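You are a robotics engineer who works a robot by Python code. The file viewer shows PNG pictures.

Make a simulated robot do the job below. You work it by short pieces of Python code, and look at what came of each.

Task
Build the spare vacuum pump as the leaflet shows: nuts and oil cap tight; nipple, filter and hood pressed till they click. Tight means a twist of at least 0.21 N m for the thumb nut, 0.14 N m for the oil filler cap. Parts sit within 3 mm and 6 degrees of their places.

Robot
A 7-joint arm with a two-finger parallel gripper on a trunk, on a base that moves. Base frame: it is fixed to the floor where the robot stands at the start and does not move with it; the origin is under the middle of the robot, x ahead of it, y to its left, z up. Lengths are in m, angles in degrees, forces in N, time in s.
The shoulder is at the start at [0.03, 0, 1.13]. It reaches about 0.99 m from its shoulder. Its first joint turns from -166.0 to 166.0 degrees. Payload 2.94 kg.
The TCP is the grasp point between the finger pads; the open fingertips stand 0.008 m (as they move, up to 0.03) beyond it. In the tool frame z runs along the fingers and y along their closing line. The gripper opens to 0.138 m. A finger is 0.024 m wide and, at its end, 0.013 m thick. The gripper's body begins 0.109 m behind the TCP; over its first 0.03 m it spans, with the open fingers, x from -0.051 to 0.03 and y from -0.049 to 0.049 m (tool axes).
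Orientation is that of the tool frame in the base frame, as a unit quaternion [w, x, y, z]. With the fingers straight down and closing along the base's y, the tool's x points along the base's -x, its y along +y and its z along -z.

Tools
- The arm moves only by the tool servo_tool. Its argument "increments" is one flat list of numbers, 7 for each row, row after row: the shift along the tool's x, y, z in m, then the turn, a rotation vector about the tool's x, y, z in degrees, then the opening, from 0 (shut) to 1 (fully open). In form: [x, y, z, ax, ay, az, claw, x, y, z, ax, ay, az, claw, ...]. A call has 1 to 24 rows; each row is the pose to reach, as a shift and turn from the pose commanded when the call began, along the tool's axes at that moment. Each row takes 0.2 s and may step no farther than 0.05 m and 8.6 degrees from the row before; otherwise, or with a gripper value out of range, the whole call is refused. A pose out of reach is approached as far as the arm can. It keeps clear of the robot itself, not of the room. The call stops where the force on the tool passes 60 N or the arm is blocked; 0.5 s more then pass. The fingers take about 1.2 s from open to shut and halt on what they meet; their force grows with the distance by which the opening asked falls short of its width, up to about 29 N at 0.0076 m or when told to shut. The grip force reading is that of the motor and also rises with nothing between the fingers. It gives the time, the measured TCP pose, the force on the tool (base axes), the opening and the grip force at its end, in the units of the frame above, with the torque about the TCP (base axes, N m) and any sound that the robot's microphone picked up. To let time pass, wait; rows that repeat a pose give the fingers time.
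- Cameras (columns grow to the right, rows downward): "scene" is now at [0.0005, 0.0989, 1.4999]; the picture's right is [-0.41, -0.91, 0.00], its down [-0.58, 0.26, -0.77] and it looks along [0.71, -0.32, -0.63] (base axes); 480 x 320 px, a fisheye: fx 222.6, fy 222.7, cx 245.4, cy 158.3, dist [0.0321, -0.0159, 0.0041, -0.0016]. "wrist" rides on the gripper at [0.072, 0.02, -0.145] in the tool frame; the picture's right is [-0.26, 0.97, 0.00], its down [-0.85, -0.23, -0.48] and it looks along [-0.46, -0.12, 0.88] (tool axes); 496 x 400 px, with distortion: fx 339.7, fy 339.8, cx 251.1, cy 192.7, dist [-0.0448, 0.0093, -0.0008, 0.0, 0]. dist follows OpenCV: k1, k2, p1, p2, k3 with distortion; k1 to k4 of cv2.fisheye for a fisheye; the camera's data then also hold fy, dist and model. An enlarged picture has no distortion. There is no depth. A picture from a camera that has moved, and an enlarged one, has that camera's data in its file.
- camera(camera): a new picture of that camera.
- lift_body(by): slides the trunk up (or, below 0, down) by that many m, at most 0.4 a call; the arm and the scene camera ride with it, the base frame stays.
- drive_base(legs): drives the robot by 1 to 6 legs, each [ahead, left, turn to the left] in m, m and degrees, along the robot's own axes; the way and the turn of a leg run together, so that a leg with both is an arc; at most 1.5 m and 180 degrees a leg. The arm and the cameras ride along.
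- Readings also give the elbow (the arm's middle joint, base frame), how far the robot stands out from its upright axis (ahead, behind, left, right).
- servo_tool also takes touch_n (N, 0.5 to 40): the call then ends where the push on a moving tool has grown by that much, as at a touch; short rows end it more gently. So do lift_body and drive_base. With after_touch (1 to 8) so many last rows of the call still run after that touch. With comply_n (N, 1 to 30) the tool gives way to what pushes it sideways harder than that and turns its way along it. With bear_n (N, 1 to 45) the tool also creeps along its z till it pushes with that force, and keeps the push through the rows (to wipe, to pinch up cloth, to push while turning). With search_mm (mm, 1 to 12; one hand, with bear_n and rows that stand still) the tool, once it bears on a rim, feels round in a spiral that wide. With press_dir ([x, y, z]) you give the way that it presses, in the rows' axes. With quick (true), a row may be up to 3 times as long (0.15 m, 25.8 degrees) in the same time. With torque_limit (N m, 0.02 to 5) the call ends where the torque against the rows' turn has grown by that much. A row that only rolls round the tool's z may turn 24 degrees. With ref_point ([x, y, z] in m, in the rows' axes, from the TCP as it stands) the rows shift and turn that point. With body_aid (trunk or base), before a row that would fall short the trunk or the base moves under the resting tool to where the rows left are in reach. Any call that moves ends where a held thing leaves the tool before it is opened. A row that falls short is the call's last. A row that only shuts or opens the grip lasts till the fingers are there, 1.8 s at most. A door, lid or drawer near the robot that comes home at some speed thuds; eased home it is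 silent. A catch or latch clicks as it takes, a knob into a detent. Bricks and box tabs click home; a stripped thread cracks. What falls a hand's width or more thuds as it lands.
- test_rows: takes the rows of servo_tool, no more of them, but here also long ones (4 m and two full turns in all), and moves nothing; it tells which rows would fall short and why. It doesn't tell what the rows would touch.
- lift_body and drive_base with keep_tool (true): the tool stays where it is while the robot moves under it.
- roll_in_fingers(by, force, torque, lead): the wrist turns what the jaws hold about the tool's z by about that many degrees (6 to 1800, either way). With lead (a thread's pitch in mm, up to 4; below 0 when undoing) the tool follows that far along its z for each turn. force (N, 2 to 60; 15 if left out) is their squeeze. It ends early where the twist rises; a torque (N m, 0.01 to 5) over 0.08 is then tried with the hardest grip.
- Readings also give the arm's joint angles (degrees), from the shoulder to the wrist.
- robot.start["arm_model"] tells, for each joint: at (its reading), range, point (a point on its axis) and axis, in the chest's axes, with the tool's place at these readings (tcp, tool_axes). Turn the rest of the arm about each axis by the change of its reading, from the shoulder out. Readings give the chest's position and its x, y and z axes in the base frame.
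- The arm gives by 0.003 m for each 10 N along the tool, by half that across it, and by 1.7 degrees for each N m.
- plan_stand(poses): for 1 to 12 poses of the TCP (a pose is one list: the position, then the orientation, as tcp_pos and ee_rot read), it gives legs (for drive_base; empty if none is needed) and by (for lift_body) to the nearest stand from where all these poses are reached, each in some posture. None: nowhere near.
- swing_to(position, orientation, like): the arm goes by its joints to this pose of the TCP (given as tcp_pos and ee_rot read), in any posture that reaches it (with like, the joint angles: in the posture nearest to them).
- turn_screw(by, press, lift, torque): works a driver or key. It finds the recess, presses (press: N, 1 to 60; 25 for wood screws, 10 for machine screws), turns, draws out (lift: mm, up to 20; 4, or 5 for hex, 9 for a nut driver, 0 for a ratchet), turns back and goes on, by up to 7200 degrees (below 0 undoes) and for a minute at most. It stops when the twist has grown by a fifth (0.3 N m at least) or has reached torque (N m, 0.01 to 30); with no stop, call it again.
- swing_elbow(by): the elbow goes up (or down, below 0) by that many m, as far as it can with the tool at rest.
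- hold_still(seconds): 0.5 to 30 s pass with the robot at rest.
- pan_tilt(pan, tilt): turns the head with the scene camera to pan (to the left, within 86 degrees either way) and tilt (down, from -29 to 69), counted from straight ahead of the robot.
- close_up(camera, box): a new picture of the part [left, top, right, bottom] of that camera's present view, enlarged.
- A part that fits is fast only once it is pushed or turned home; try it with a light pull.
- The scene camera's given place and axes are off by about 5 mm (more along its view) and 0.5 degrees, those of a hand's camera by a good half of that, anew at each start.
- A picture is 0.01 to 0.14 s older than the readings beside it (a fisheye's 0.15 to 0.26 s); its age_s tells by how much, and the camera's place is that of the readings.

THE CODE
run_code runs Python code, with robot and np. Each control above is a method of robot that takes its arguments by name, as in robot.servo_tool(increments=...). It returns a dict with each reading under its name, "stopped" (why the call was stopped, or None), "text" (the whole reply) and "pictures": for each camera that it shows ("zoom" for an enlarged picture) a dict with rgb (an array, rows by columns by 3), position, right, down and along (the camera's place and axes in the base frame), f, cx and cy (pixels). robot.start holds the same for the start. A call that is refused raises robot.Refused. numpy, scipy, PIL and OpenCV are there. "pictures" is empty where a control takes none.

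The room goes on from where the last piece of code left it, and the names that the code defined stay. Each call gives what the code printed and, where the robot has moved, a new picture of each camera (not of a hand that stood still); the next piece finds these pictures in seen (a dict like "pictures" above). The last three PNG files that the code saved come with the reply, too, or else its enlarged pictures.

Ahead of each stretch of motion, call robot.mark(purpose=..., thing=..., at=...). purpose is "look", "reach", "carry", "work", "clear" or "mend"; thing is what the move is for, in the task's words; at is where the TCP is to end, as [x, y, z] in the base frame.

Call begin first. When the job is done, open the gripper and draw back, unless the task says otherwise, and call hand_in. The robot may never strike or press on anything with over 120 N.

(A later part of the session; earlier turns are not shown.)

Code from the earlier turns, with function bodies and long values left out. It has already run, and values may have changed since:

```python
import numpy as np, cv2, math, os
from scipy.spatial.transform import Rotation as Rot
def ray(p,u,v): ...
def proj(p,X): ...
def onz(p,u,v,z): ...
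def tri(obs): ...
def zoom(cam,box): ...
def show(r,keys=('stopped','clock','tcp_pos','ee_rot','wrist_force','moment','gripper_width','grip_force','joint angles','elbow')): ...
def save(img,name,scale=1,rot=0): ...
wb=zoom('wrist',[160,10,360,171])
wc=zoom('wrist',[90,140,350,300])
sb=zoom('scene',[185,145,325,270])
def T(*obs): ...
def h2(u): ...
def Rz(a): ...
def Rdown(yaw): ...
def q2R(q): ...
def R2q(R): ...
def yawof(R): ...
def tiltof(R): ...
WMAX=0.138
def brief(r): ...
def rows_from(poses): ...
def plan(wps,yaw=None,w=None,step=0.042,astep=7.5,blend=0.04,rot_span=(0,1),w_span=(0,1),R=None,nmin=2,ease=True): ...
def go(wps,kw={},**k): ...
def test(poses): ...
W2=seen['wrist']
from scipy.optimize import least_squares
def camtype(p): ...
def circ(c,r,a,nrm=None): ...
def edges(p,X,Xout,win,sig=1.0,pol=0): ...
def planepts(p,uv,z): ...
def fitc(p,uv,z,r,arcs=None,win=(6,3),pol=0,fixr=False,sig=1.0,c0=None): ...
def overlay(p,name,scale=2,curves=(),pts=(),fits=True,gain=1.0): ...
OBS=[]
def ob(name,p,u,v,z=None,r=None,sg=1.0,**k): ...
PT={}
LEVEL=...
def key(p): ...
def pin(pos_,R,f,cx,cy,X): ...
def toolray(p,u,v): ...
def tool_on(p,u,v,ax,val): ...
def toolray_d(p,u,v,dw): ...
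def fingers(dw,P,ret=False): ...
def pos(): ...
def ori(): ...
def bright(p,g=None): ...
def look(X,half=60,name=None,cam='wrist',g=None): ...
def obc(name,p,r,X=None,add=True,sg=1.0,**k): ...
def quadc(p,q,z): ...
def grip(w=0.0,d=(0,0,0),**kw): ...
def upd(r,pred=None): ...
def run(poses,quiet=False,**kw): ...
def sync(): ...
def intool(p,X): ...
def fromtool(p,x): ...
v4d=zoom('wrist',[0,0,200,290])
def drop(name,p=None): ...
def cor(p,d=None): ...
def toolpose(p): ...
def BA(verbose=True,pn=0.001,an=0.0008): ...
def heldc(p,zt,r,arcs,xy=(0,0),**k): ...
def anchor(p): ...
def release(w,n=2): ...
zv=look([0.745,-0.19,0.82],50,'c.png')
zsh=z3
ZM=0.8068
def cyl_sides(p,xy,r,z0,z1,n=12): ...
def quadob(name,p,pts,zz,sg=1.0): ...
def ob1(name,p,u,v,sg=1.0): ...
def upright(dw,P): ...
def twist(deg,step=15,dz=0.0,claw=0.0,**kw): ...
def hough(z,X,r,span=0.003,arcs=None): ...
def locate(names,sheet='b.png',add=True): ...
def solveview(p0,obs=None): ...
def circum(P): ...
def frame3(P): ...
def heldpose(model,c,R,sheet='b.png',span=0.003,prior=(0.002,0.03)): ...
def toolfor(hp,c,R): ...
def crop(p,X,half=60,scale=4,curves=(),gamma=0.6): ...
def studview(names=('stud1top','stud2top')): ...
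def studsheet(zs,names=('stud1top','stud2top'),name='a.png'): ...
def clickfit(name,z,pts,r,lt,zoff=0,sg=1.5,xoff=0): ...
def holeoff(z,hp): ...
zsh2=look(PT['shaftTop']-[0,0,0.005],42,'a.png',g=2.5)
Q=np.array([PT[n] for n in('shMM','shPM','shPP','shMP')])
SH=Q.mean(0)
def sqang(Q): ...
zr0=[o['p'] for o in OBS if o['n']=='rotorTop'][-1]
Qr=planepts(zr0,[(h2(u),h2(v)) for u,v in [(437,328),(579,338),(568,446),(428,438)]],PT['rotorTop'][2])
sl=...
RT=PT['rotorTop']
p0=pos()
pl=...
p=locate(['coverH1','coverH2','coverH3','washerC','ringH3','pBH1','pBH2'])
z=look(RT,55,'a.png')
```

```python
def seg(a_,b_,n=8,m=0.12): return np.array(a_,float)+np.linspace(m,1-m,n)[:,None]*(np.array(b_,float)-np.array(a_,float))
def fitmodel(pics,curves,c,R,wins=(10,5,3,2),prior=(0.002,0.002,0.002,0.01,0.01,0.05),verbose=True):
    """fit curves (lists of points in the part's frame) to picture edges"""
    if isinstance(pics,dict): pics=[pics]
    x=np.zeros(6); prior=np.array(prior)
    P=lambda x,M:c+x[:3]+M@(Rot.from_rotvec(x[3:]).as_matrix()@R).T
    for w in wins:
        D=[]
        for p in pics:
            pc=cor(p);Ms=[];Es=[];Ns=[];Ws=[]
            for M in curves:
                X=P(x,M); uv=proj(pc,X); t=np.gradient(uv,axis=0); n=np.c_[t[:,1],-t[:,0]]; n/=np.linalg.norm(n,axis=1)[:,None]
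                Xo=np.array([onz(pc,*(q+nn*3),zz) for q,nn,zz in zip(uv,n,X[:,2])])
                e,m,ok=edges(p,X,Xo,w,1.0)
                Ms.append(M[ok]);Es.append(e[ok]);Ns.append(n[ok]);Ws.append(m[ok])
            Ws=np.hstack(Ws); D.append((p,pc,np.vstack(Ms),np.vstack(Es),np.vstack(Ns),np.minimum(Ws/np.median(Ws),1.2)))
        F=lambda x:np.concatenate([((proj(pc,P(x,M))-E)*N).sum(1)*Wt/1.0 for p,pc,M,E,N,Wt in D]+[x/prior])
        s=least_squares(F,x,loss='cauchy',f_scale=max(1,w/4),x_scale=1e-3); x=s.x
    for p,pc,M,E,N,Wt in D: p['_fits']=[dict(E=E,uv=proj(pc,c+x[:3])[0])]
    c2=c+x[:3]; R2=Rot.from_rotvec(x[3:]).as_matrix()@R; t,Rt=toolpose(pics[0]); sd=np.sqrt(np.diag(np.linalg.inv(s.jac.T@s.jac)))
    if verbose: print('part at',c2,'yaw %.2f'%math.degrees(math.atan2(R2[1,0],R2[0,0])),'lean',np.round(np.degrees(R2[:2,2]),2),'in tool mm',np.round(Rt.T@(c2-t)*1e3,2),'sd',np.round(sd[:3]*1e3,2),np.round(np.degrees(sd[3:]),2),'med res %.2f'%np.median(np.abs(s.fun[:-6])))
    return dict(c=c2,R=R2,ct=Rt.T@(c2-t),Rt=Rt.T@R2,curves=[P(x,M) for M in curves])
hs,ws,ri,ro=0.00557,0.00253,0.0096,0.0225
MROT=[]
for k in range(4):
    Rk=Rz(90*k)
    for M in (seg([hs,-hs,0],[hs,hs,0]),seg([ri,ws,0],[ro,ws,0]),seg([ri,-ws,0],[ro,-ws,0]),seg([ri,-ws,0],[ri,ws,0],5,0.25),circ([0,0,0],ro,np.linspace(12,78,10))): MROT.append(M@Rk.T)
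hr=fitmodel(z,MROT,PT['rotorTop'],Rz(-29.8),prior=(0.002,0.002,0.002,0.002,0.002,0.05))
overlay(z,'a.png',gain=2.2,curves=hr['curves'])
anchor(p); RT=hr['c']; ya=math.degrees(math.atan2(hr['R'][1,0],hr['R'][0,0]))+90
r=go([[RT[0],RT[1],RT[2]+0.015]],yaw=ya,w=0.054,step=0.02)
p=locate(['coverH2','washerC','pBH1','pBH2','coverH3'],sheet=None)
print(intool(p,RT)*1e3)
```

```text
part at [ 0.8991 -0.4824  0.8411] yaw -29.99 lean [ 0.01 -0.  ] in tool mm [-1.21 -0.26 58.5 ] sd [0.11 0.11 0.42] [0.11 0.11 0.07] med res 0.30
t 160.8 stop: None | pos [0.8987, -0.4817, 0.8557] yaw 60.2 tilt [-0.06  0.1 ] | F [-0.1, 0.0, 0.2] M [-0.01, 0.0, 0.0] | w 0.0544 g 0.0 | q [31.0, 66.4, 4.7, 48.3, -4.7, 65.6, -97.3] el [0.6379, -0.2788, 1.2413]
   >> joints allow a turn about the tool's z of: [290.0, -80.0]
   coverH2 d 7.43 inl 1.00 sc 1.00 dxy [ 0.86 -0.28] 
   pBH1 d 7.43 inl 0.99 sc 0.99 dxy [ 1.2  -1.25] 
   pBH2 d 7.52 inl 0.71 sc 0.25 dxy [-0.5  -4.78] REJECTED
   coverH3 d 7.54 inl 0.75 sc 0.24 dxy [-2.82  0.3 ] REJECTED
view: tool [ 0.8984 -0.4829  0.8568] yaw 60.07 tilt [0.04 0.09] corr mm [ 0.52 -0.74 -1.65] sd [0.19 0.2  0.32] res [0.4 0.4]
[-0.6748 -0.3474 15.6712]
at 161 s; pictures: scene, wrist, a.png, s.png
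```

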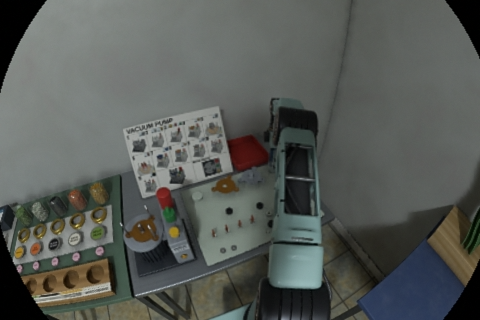

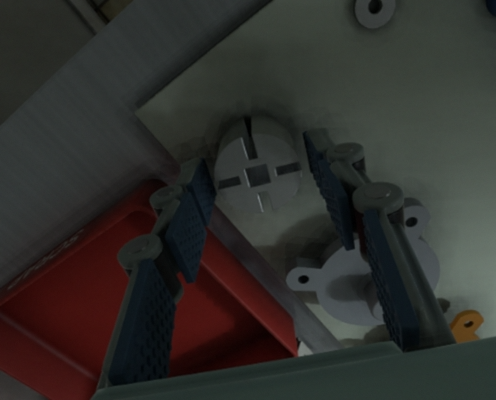

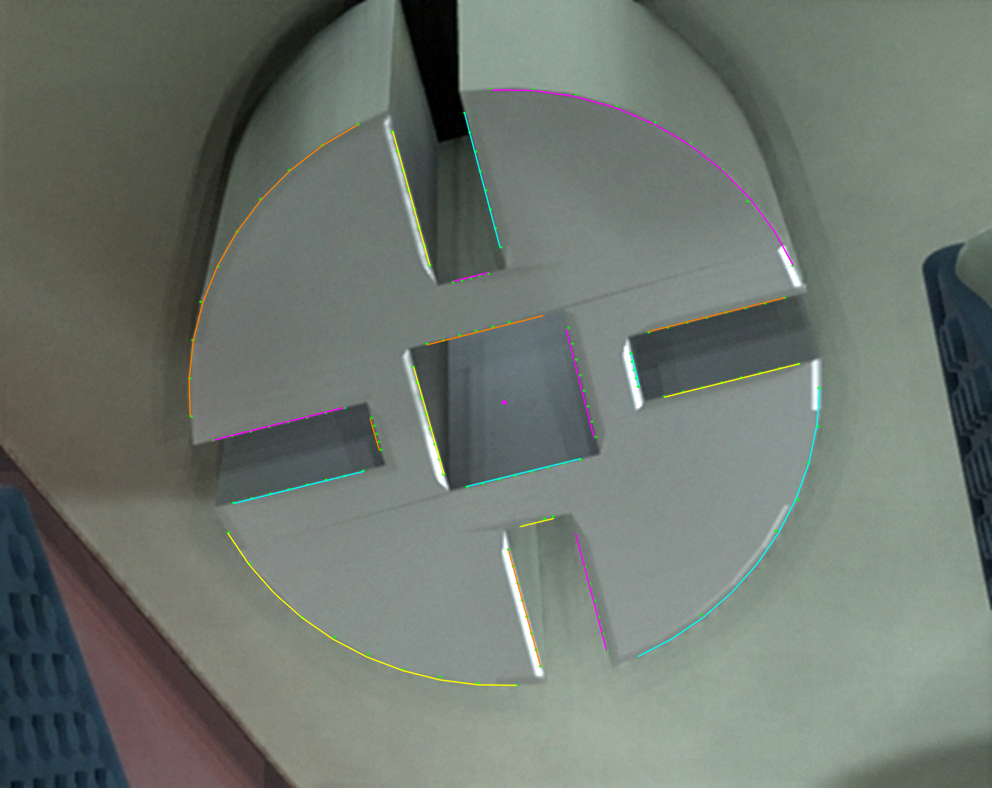

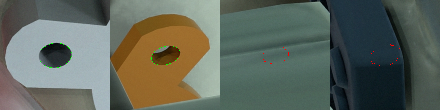

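```python
anchor(p)
r=grip(0)
z=look(RT,65); p=locate(['coverH2','washerC','pBH1'],sheet=None)
hr=fitmodel(z,MROT,RT,Rz(-30),prior=(0.002,0.002,0.001,0.005,0.005,0.05))
overlay(z,'a.png',gain=2.2,curves=hr['curves'])
```

```text
t 161.9 stop: None | pos [0.899, -0.4821, 0.8555] yaw 60.2 tilt [0.04 0.16] | F [0.3, -0.5, -0.1] M [-0.01, -0.01, -0.01] | w 0.0443 g 29.1 | q [31.0, 66.5, 4.7, 48.1, -4.7, 65.7, -97.4] el [0.6343, -0.2779, 1.2398]
   >> mean force: [0.03, 0.26, 0.12]
   >> joints allow a turn about the tool's z of: [290.0, -80.0]
   coverH2 d 7.43 inl 1.00 sc 1.00 dxy [ 0.8  -0.09] 
   pBH1 d 7.44 inl 0.98 sc 0.99 dxy [ 1.14 -0.9 ] 
view: tool [ 0.8989 -0.4833  0.8566] yaw 60.07 tilt [0.04 0.09] corr mm [ 0.37 -0.76 -1.51] sd [0.18 0.2  0.32] res [0.2 0.2]
part at [ 0.8989 -0.4833  0.8422] yaw -30.08 lean [ 0.08 -0.06] in tool mm [ 0.01 -0.05 14.41] sd [0.11 0.11 0.33] [0.27 0.22 0.08] med res 0.26
at 162 s; pictures: scene, wrist, s.png, a.png
```

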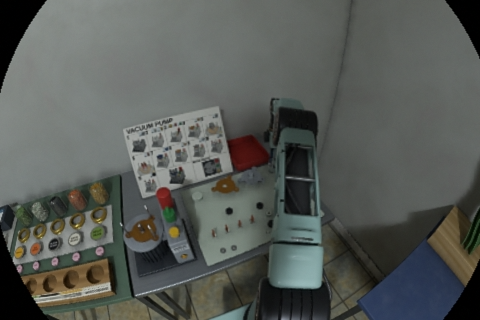

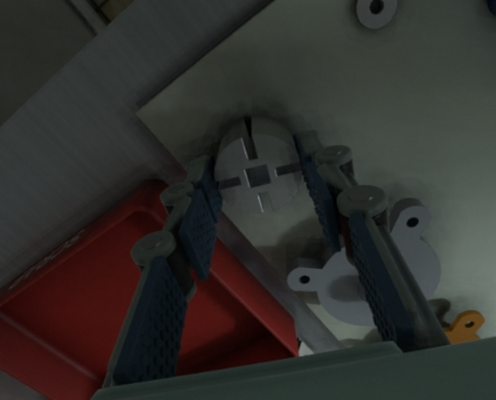

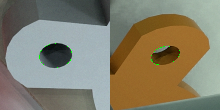

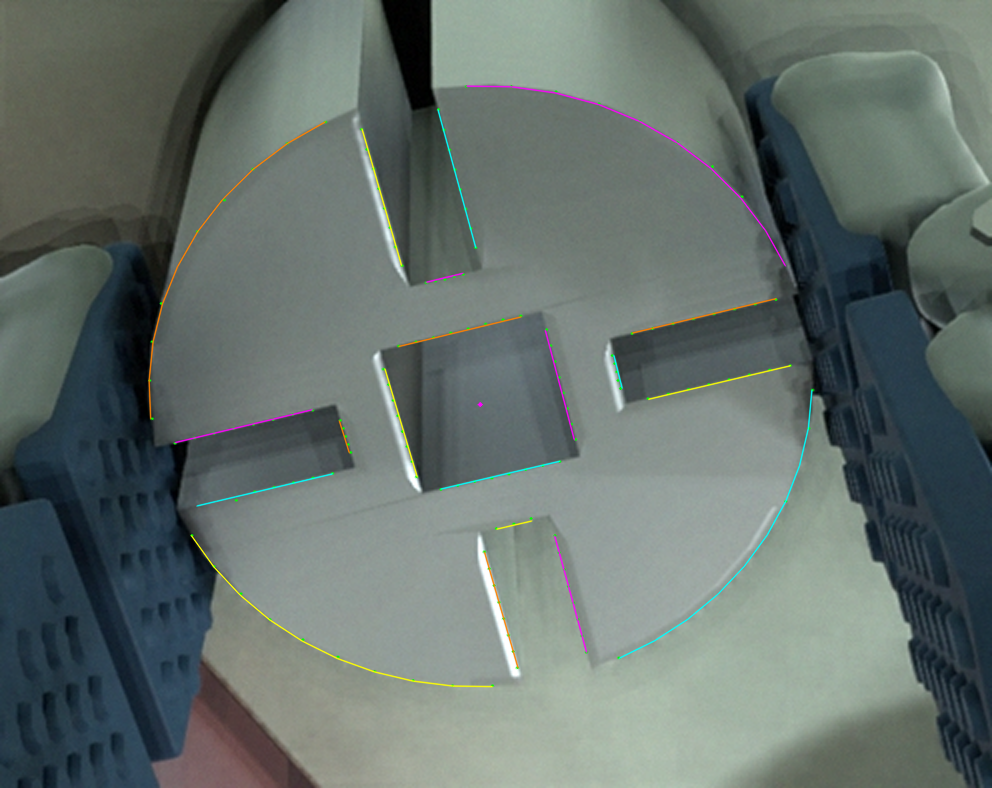

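```python
anchor(p); p0=pos(); SH=np.array([0.8081,0.1171,0.959]); HR=0.035
t,Rt=toolfor(hr,SH+[0,0,HR+0.007],Rz(-9.55)); print(t,yawof(Rt))
robot.mark(purpose='carry',thing='rotor',at=[t[0],t[1],0.977])
r=go([[p0[0],p0[1],0.98],[0.825,-0.08,1.085],[t[0],t[1],1.08],t],yaw=yawof(Rt),blend=[0.06,0.05,0.025],rot_span=(0.1,0.85))
p=locate(['stud1top','stud2top','stud3top'])
z=look(pos()-[0,0,0.022],75); t_,R_=toolpose(p)
hr=fitmodel(z,MROT,t_+R_@hr['ct'],R_@hr['Rt'],prior=(0.002,0.002,0.001,0.01,0.01,0.05))
overlay(z,'a.png',gain=1.8,curves=hr['curves']); print((hr['c']-hr['R'][:,2]*HR-SH)*1e3)
```

```text
[0.808  0.1171 1.0154] 80.6053673915104
t 166.5 stop: None | pos [0.8117, 0.1193, 1.0113] yaw 80.5 tilt [ 0.16 -0.01] | F [-0.5, 0.3, -3.5] M [0.02, 0.01, -0.01] | w 0.0443 g 29.1 | q [-12.8, 22.4, 23.8, 103.4, -10.8, 56.3, -49.7] el [0.5408, -0.0372, 1.4519]
   >> joints allow a turn about the tool's z of: [240.0, -160.0]
   stud1top d 4.00 inl 1.00 sc 1.00 dxy [0.2  0.38] 
   stud2top d 3.98 inl 1.00 sc 0.59 dxy [0.56 0.42] 
   stud3top d 4.00 inl 0.98 sc 1.00 dxy [0.38 0.83] 
view: tool [0.811  0.1186 1.0125] yaw 80.54 tilt [ 0.14 -0.  ] corr mm [ 0.16 -0.64  0.5 ] sd [0.14 0.14 0.12] res [0.5 0.4 0.3]
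part at [0.8112 0.1188 0.9971] yaw -9.49 lean [-1.05  1.05] in tool mm [-0.3  -0.2  15.44] sd [0.11 0.25 0.58] [0.65 0.42 0.12] med res 0.35
[3.7772 1.0949 3.1051]
at 167 s; pictures: scene, wrist, b.png, a.png
```

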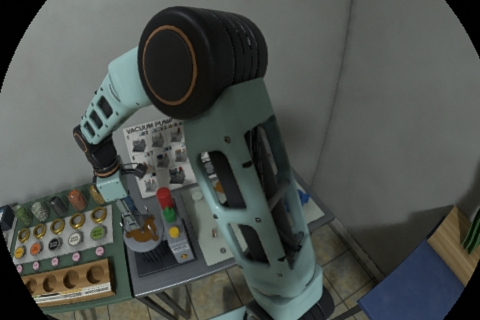

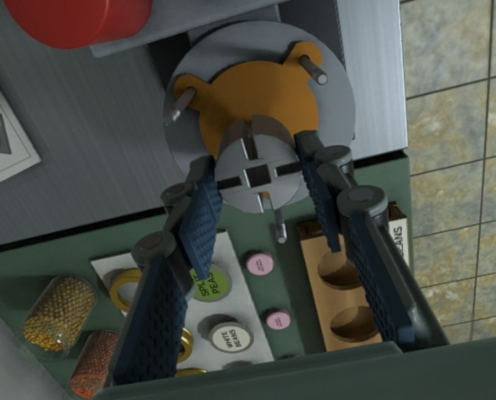

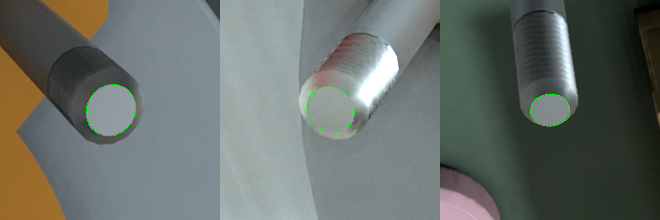

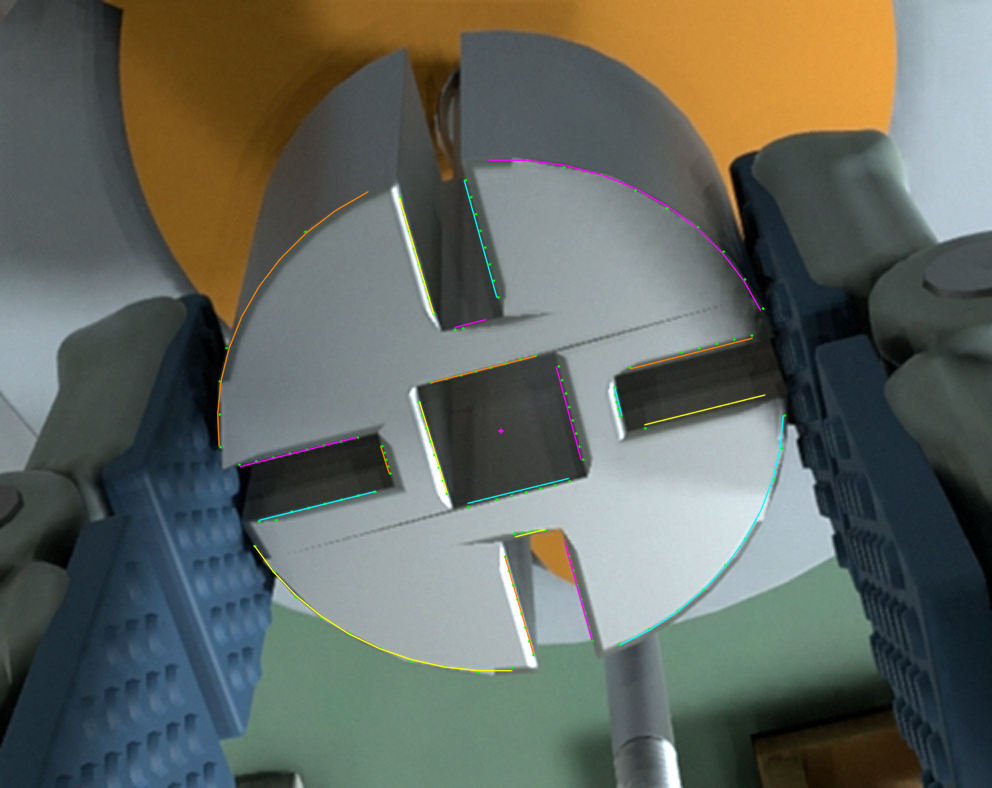

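```python
def rotor_bottom(H): return [circ([0,0,-H],ro,np.linspace(225,260,10)),circ([0,0,-H],ro,np.linspace(280,315,10))]
z_=look(pos()-[0,0,0.025],80)
for H in(0.034,0.035):
    h=fitmodel(z_,MROT+rotor_bottom(H),t_+R_@np.array([0,0,0.0147]),Rz(-9.5),prior=(0.002,0.002,0.0004,0.01,0.002,0.05)); print(H,(h['c']-h['R'][:,2]*H-SH)*1e3)
overlay(z_,'a.png',gain=1.8,curves=h['curves'])
```

```text
part at [0.8112 0.1187 0.9975] yaw -9.58 lean [-0.01  1.32] in tool mm [-0.17 -0.16 14.98] sd [0.06 0.13 0.3 ] [0.22 0.11 0.11] med res 0.38
0.034 [3.0843 0.839  4.5574]
part at [0.8112 0.1188 0.9973] yaw -9.53 lean [-0.04  0.84] in tool mm [-0.29 -0.19 15.25] sd [0.06 0.13 0.31] [0.2  0.12 0.11] med res 0.33
0.035 [3.1546 1.2179 3.2815]
at 167 s; pictures: a.png
```

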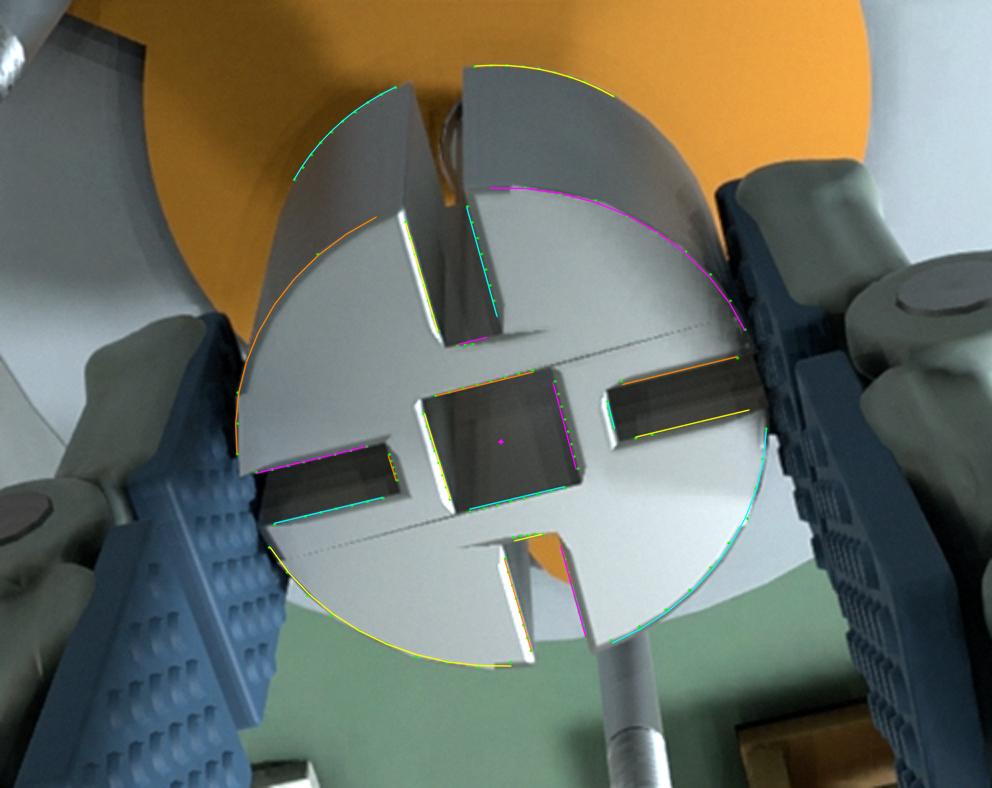

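```python
anchor(p); b=pos()+[-0.0031,-0.0013,0]
poses=[(pos()+(b-pos())*0.6,ori(),0),(b,ori(),0)]+[(b-[0,0,q],ori(),0) for q in (0.0015,0.0035,0.006,0.009,0.013,0.018,0.023,0.028,0.032,0.035,0.038,0.040)]
r=run(poses,touch_n=4.5)
p=locate(['stud1top','stud2top','stud3top'],sheet=None)
z=look(pos()-[0,0,0.022],85,'a.png')
```

```text
t 170.0 stop: stopped in row 14: the force on the tool changed by as much as was asked; the commanded pose now lies on the row's line, as far along as the tool got | pos [0.8087, 0.1182, 0.9771] yaw 80.5 tilt [ 0.16 -0.01] | F [-0.2, -0.6, -3.4] M [0.04, 0.0, 0.0] | w 0.0443 g 28.6 | q [-13.4, 25.0, 22.9, 106.3, -12.3, 51.1, -48.4] el [0.5535, -0.0314, 1.4414]
   >> joints allow a turn about the tool's z of: [280.0, -160.0]
   >> stopped in row 14: the force on the tool changed by as much as was asked; the commanded pose now lies on the row's line, as far along as the tool got
   stud1top d 4.01 inl 1.00 sc 1.00 dxy [-0.36  0.63] 
   stud2top d 3.98 inl 1.00 sc 0.60 dxy [0.31 0.58] 
   stud3top d 4.00 inl 0.99 sc 0.93 dxy [0.07 1.25] 
view: tool [0.8078 0.1172 0.9768] yaw 80.52 tilt [ 0.09 -0.02] corr mm [-0.34 -0.7   0.83] sd [0.12 0.11 0.08] res [0.5 0.6 0.4]
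at 170 s; pictures: scene, wrist, s.png, a.png
```

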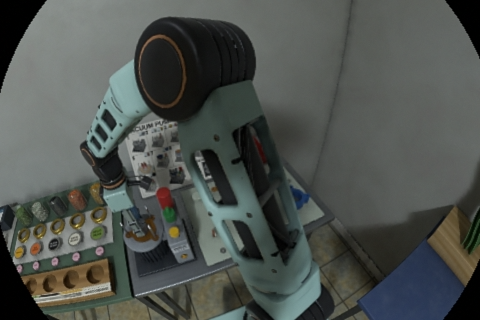

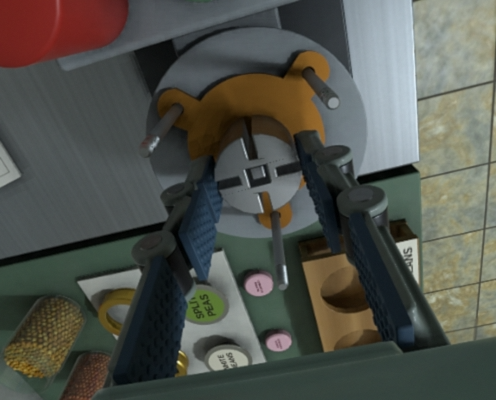

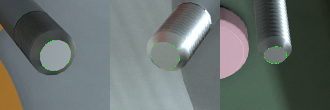

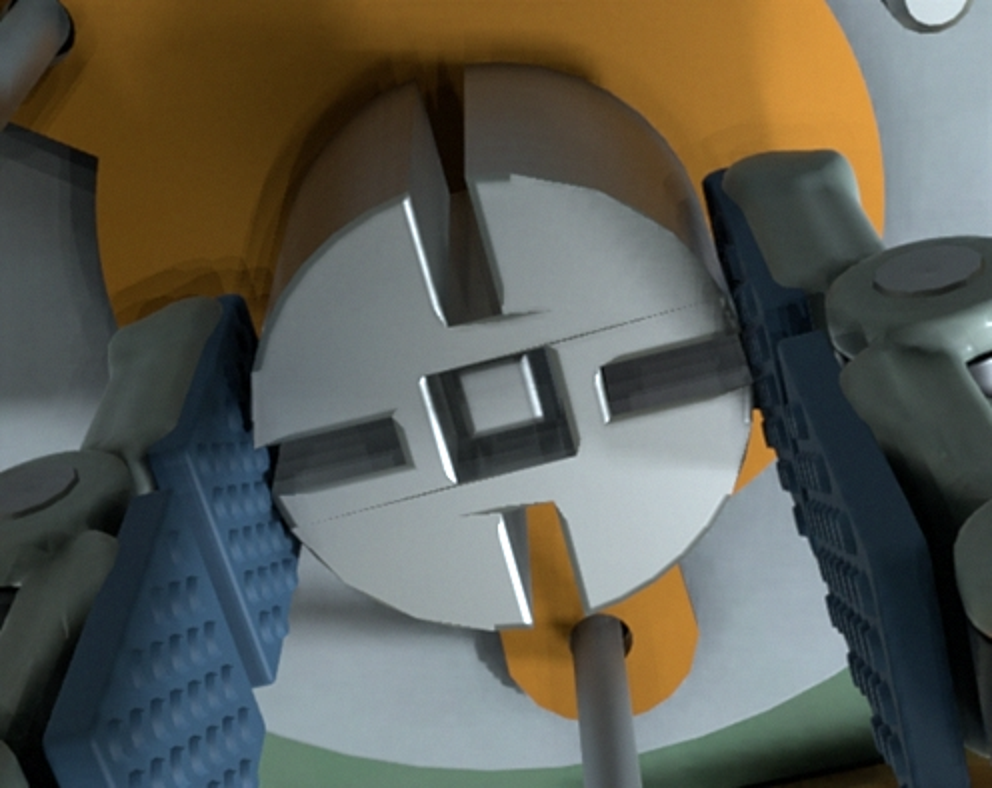

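```python
anchor(p)
robot.mark(purpose='clear',thing='rotor',at=list(pos()+[0,0,0.07]))
r=grip(0.055)
p=locate(['stud1top','stud2top','stud3top'],sheet=None)
z=look([0.808,0.117,0.955],80)
hR=fitmodel(z,MROT+rotor_bottom(0.035),np.array([0.808,0.1171,0.9622]),Rz(-9.5),prior=(0.002,0.002,0.0005,0.002,0.002,0.05))
overlay(z,'a.png',gain=1.8,curves=hR['curves'])
# vane tops: middle of the top edge in two earlier views
for (u,v),(u2,v2) in zip([(609,441),(452,486),(296,531),(143,575)],[(344,131),(219,170),(99,208),(-5,247)]):
    print(tri([(cor(wb),h2(u),h2(v)),(cor(v4d),h2(u2),h2(v2))]))
Q=planepts(zv,[(h2(u),h2(v)) for u,v in[(352,369),(401,361),(440,485),(390,496)]],0.8405); print(Q,np.linalg.norm(Q-np.roll(Q,1,0),axis=1))
```

```text
t 170.6 stop: None | pos [0.8088, 0.1183, 0.9772] yaw 80.5 tilt [ 0.16 -0.01] | F [0.2, -0.2, -0.6] M [0.01, 0.02, 0.0] | w 0.0553 g 0.1 | q [-13.4, 25.0, 22.9, 106.2, -12.3, 51.1, -48.4] el [0.5557, -0.034, 1.4437]
   >> mean force: [-0.09, 0.12, -1.01]
   >> joints allow a turn about the tool's z of: [280.0, -160.0]
   stud1top d 4.01 inl 1.00 sc 1.00 dxy [-0.31  0.66] 
   stud2top d 4.16 inl 0.88 sc 0.64 dxy [0.52 0.61] 
   stud3top d 4.00 inl 0.99 sc 0.94 dxy [0.14 1.31] 
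view: tool [0.808  0.1174 0.9767] yaw 80.51 tilt [0.1  0.01] corr mm [-0.27 -0.84  0.99] sd [0.12 0.12 0.09] res [0.6 1.2 1.1]
part at [0.8081 0.1175 0.9612] yaw -9.49 lean [-0.02  0.  ] in tool mm [-0.19 -0.12 15.47] sd [0.06 0.14 0.33] [0.11 0.12 0.12] med res 0.31
(array([ 0.7454, -0.0955,  0.8391]), [1.61, 1.61])
(array([ 0.7372, -0.1437,  0.8417]), [1.53, 1.53])
(array([ 0.7291, -0.1926,  0.8423]), [1.2, 1.2])
(array([ 0.7224, -0.244 ,  0.8355]), [0.86, 0.86])
[[ 0.725  -0.1949  0.8405]
 [ 0.7258 -0.1914  0.8405]
 [ 0.7368 -0.1929  0.8405]
 [ 0.7362 -0.1966  0.8405]] [0.0114 0.0036 0.0111 0.0038]
at 171 s; pictures: scene, wrist, s.png, a.png
```

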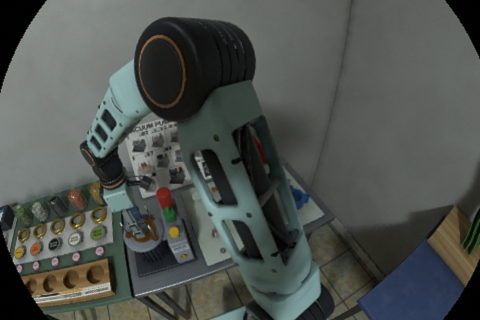

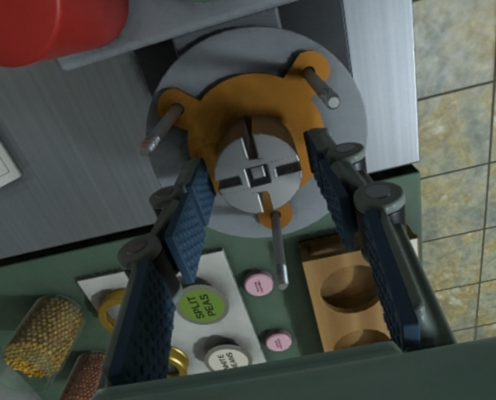

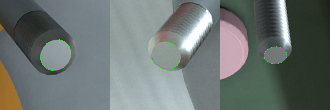

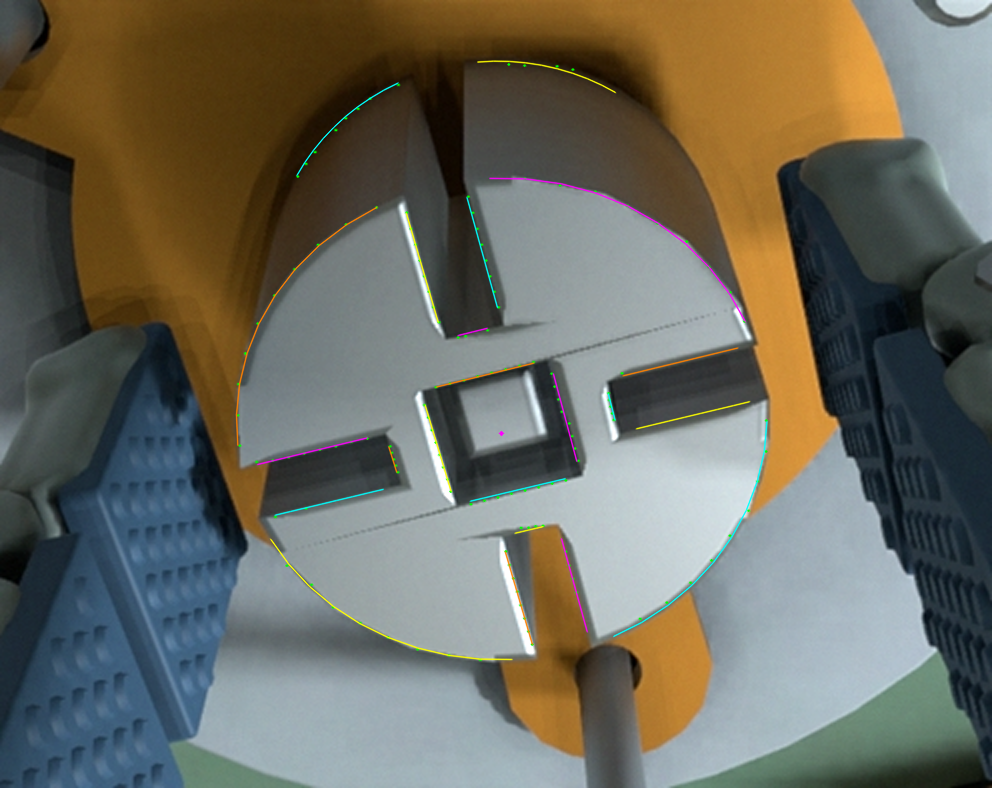

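```python
anchor(p); p0=pos()
VP=[np.array(v) for v in([0.7465,-0.0955,0.841],[0.7387,-0.1448,0.841],[0.731,-0.194,0.841],[0.7232,-0.2433,0.841])]
V=VP[0]
robot.mark(purpose='reach',thing='vane',at=[V[0],V[1],0.863])
r=go([[p0[0],p0[1],1.06],[V[0],V[1]+0.002,1.05],[V[0],V[1],0.89]],yaw=-9,w=0.02,w_span=(0.15,0.6),rot_span=(0.12,0.85),blend=[0.02,0.05])
p=locate(['washerA','washerB','nutA','nutB','nutC','pBH1','pBH3'])
z=look(V-[0,0,0.012],42,'a.png')
z2=look(VP[1]-[0,0,0.015],50,'c.png')
```

```text
t 174.8 stop: None | pos [0.746, -0.0948, 0.8913] yaw -9.1 tilt [-0.23  0.02] | F [-0.4, 0.2, 0.5] M [0.03, 0.0, -0.02] | w 0.0204 g 0.0 | q [-0.7, 22.5, 3.7, 127.6, -2.7, 30.1, 5.6] el [0.5426, -0.0813, 1.4475]
   >> joints allow a turn about the tool's z of: [230.0, -230.0]
   washerA d 7.06 inl 1.00 sc 0.93 dxy [-0.61  0.15] 
   washerB d 7.12 inl 1.00 sc 0.83 dxy [-0.54  0.22] 
   nutA d 6.47 inl 0.77 sc 0.56 dxy [ 0.33 -0.78] 
   nutB d 6.67 inl 0.98 sc 0.98 dxy [-0.77  0.48] 
   pBH1 d 7.23 inl 0.65 sc 0.21 dxy [-1.15 -1.53] REJECTED
   pBH3 d 7.43 inl 1.00 sc 0.99 dxy [-1.13  0.41] 
view: tool [ 0.7447 -0.0951  0.8912] yaw -9.06 tilt [-0.11 -0.05] corr mm [0.16 0.46 0.07] sd [0.15 0.24 0.15] res [ 0.6  0.9 13.1  0.6  1.5]
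   outlier nutA
view: tool [ 0.7448 -0.0951  0.8914] yaw -9.07 tilt [-0.12 -0.02] corr mm [ 0.08  0.66 -0.08] sd [0.15 0.23 0.14] res [0.3 0.6 0.5 0.4]
at 175 s; pictures: scene, wrist, b.png, a.png, c.png
```

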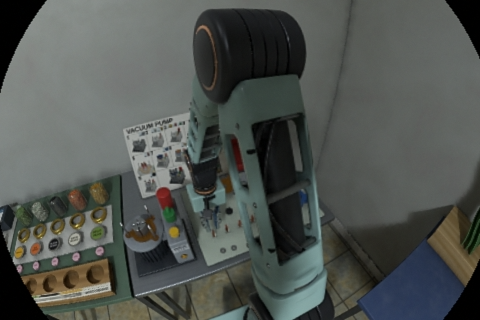

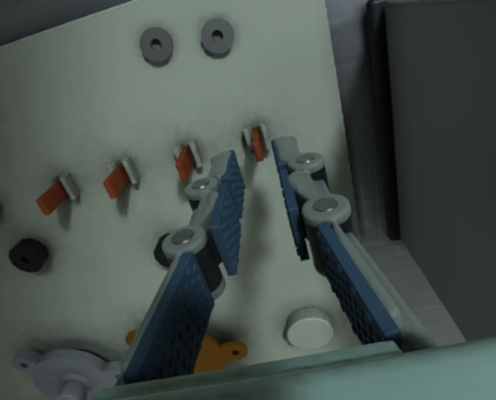

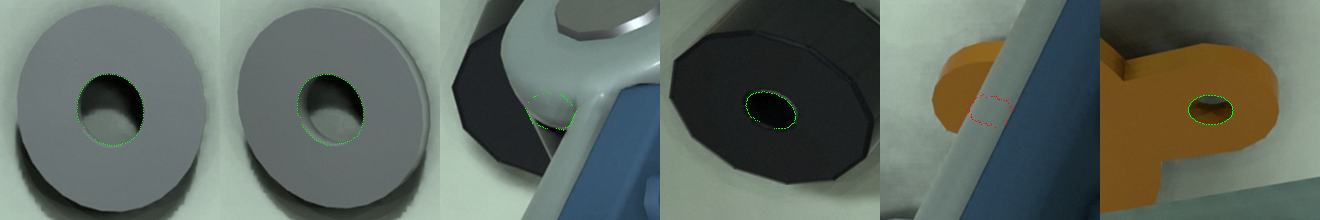

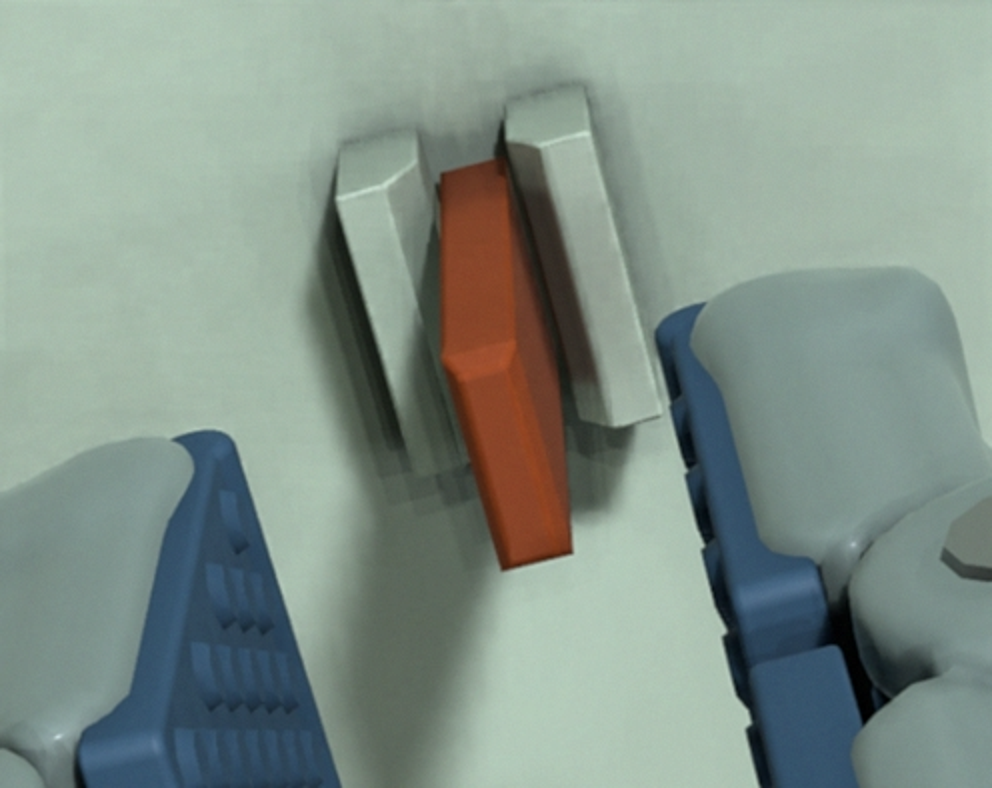

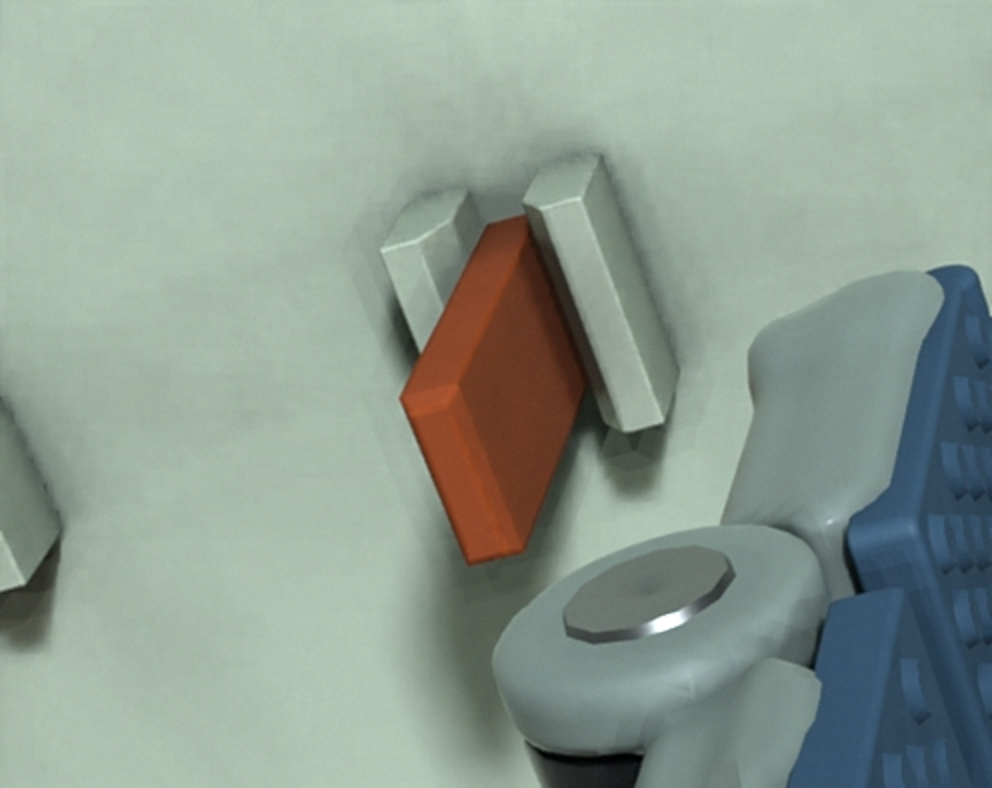

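```python
def boxfit(p,pts,x0,dims=None,zb=None):
    """pts: (sx,sy,top?,u,v) in the doubled picture"""
    def F(x):
        L,T,H=dims if dims is not None else x[3:6]; res=[]
        for sx,sy,top,u,v in pts:
            X=np.array([x[0],x[1],ZM if zb is None else zb])+Rz(x[2]*1e3)@[sx*L/2,sy*T/2,H*top]
            res.append(proj(cor(p),X)[0]-[h2(u),h2(v)])
        return np.concatenate(res)
    s=least_squares(F,[x0[0],x0[1],-0.009]+([] if dims is not None else [0.012,0.004,0.033]),x_scale=1e-3)
    print(np.round(s.x*1e3,2),np.round(s.fun,1)); return s.x
x1=boxfit(z,[(-1,-1,1,442,362),(-1,1,1,516,345),(1,1,1,573,553),(1,-1,1,502,571),(-1,-1,0,441,175),(-1,1,0,505,158)],VP[0])
x2=boxfit(z2,[(-1,-1,1,400,399),(-1,1,1,458,384),(1,1,1,526,550),(1,-1,1,468,565),(-1,-1,0,488,225),(-1,1,0,527,215),(1,1,0,586,385)],VP[1])
```

```text
[746.28 -95.09  -8.74  12.21   3.96  32.95] [ 0.1  0.5 -0.4 -0.5  0.   0.  -0.2  0.   0.2 -0.   0.2 -0. ]
[ 739.13 -145.57   -9.69   12.97    3.66   30.5 ] [ 0.8 -2.8 -1.6 -1.8 -2.4  2.3  0.7  0.9 -1.5  2.9  2.6  2.1  1.8 -3.4]
at 175 s; pictures: none, as the robot has not moved
```

```python
VD=(0.0122,0.004,0.033)
anchor(p); V=np.array([x1[0],x1[1],0.841])
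r=go([[V[0],V[1],0.863]],yaw=-8.8,w=0.013,step=0.02)
MAT=['washerA','washerB','nutA','nutB','nutC','pBH3']
p=locate(MAT,sheet=None); print(intool(p,V)*1e3)
```

```text
t 175.7 stop: None | pos [0.7463, -0.0931, 0.8615] yaw -9.1 tilt [-0.34  0.03] | F [-0.6, 0.2, 0.3] M [0.0, 0.01, 0.0] | w 0.0131 g 0.1 | q [-1.2, 27.0, 3.2, 127.4, -3.3, 25.9, 6.1] el [0.5686, -0.0855, 1.4323]
   >> joints allow a turn about the tool's z of: [230.0, -230.0]
   washerA d 7.04 inl 1.00 sc 0.94 dxy [0.78 1.12] 
   washerB d 7.09 inl 1.00 sc 0.86 dxy [0.88 1.39] 
   nutA d 6.60 inl 0.94 sc 1.00 dxy [-0.35  2.  ] 
   pBH3 d 7.45 inl 0.78 sc 0.33 dxy [-2.52 -0.32] REJECTED
view: tool [ 0.7473 -0.095   0.8628] yaw -9.06 tilt [-0.23  0.05] corr mm [-1.11  0.43 -1.56] sd [0.16 0.19 0.13] res [0.3 0.3 0.3]
[ 0.8812 -0.2224 21.7887]
at 176 s; pictures: scene, wrist, s.png
```

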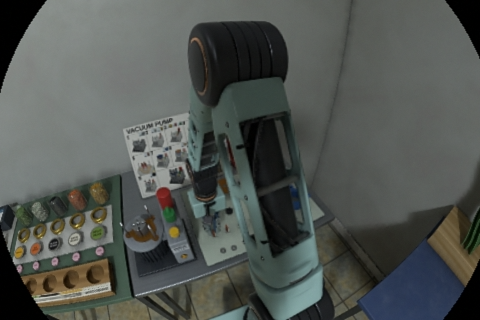

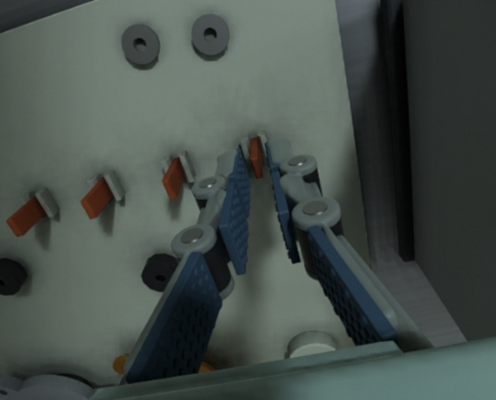

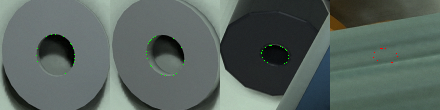

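```python
anchor(p)
r=run([(pos(),ori(),0.008/WMAX),(pos(),ori(),0.005/WMAX),(pos(),ori(),0)])
p=locate(MAT[:3],sheet=None)
z=look(V-[0,0,0.012],42,'a.png')
```

```text
t 176.9 stop: None | pos [0.7464, -0.0931, 0.8614] yaw -8.8 tilt [ 0.11 -0.12] | F [0.3, -0.1, -0.3] M [-0.01, -0.03, 0.02] | w 0.0039 g 26.4 | q [-1.4, 26.8, 3.1, 127.7, -3.5, 25.5, 6.1] el [0.5686, -0.0855, 1.4323]
   >> mean force: [0.16, -0.06, 0.12]
   >> joints allow a turn about the tool's z of: [230.0, -230.0]
   washerA d 7.03 inl 1.00 sc 0.95 dxy [0.35 1.78] 
   washerB d 7.15 inl 1.00 sc 0.82 dxy [0.44 1.68] 
   nutA d 6.66 inl 0.94 sc 0.99 dxy [0.4  1.95] 
view: tool [ 0.7469 -0.095   0.8626] yaw -8.71 tilt [ 0.04 -0.15] corr mm [-1.72  0.3   0.12] sd [0.17 0.2  0.14] res [0.9 1.1 0.4]
at 177 s; pictures: scene, wrist, s.png, a.png
```

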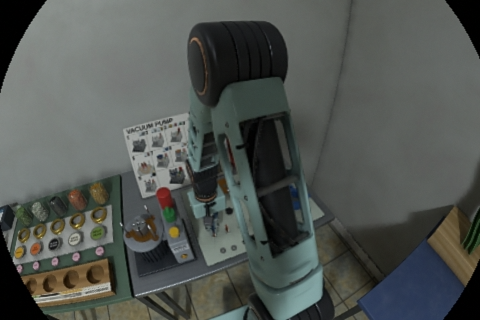

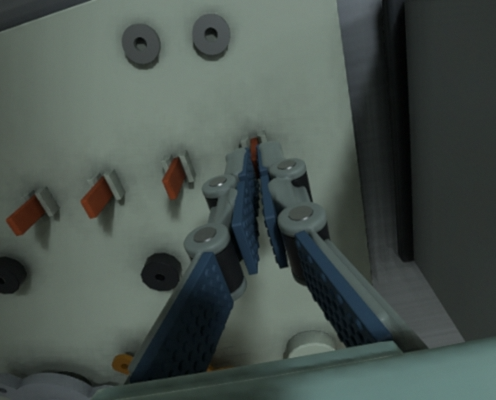

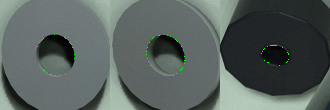

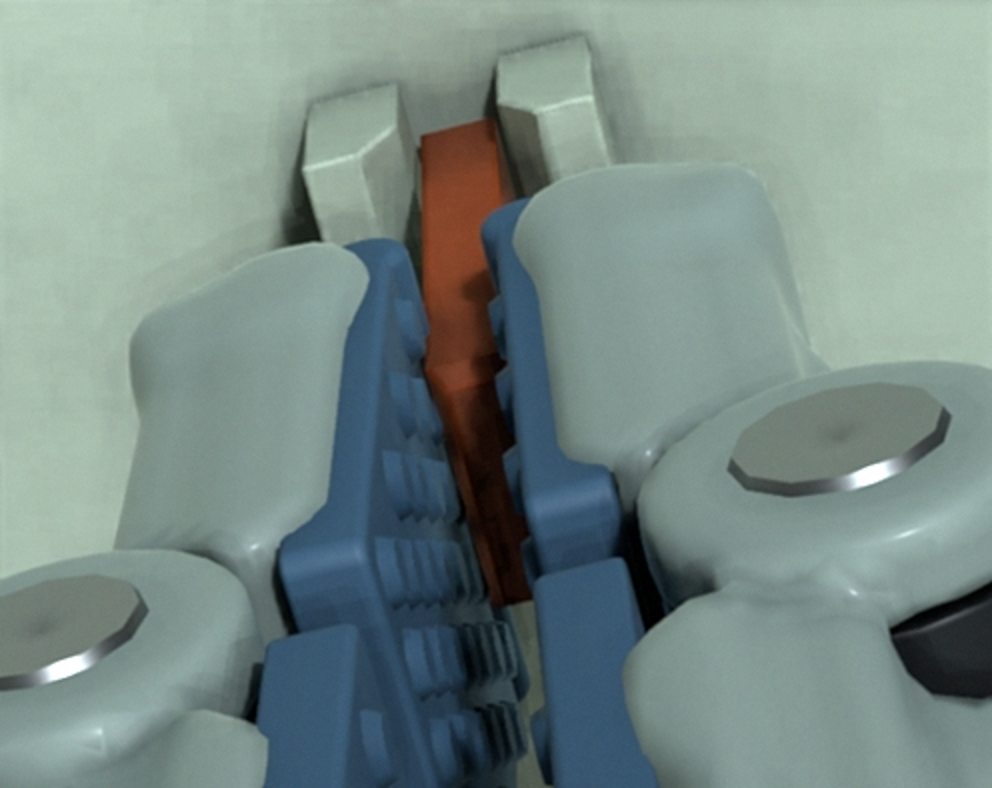

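```python
def vane_in_hand(z,pts,zb=None):
    t,R=toolpose(z); g=t+R@[0,0,0.056]
    def F(x):
        res=[]
        for sx,sy,top,u,v in pts:
            # tool frame: near end is +x; top is toward -z
            X=np.array([x[0],x[1],ZB])+Rot.from_rotvec([0,x[2],0]).apply([-sx*VD[0]/2,sy*VD[1]/2,-VD[2]*top])
            res.append(proj(cor(z),t+R@X)[0]-[h2(u),h2(v)])
        return np.concatenate(res+[[x[2]/0.05]])
    ZB=t[2]-ZM if zb is None else zb
    s=least_squares(F,[0,0,0],x_scale=1e-3); print('vane foot in tool mm',np.round(s.x[:2]*1e3,2),round(ZB*1e3,2),'lean deg %.2f'%np.degrees(s.x[2]),np.round(s.fun,1))
    return np.array([s.x[0],s.x[1],ZB])
vf=vane_in_hand(z,[(-1,-1,0,420,136),(-1,1,0,491,119),(-1,-1,1,425,370),(1,-1,1,494,606)])
RC=np.array([0.8081,0.1173,0.9618]); RA=-9.5
def slot(k,r=0.0166): return RC+Rz(RA+90*k)@[r,0,0]
def to_slot(k,yaw,vf,h=0.004):
    Rt=Rdown(yaw); t=slot(k)+[0,0,h]-Rt@vf; p0=pos()
    robot.mark(purpose='carry',thing='vane',at=[t[0],t[1],0.993])
    return go([[p0[0],p0[1],0.97],[0.76,max(p0[1]+0.05,-0.07),1.075],[t[0],t[1],1.072],t],yaw=yaw,blend=[0.05,0.04,0.02],rot_span=(0.12,0.85))
anchor(p); r=to_slot(2,RA,vf)
PUMP=['stud1top','stud2top','stud3top']
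p=locate(PUMP)
z=look(slot(2)+[0,0,0.004],55,'a.png')
```

```text
vane foot in tool mm [ 0.67 -0.12] 55.77 lean deg -0.12 [ 1.7 -0.2  2.8 -1.  -1.6  1.1 -2.4 -0.1 -0. ]
t 179.9 stop: None | pos [0.792, 0.1198, 1.0221] yaw -9.2 tilt [0. 0.] | F [0.1, 0.3, 0.2] M [-0.03, -0.03, 0.01] | w 0.0039 g 26.1 | q [-20.3, 18.5, 15.0, 106.1, -5.6, 56.2, 36.9] el [0.5152, -0.021, 1.463]
   >> joints allow a turn about the tool's z of: [150.0, -260.0]
   stud1top d 3.85 inl 0.68 sc 0.59 dxy [-1.78  2.26] REJECTED
   stud2top d 4.07 inl 0.89 sc 0.41 dxy [-4.22 -0.78] REJECTED
   stud3top d 3.95 inl 0.98 sc 0.78 dxy [1.47 0.34] 
view: tool [0.7916 0.1202 1.022 ] yaw -9.20 tilt [-0.03  0.01] corr mm [-0.7  -1.07  0.12] sd [0.32 0.18 0.97] res [0.1]
at 180 s; pictures: scene, wrist, b.png, a.png
```

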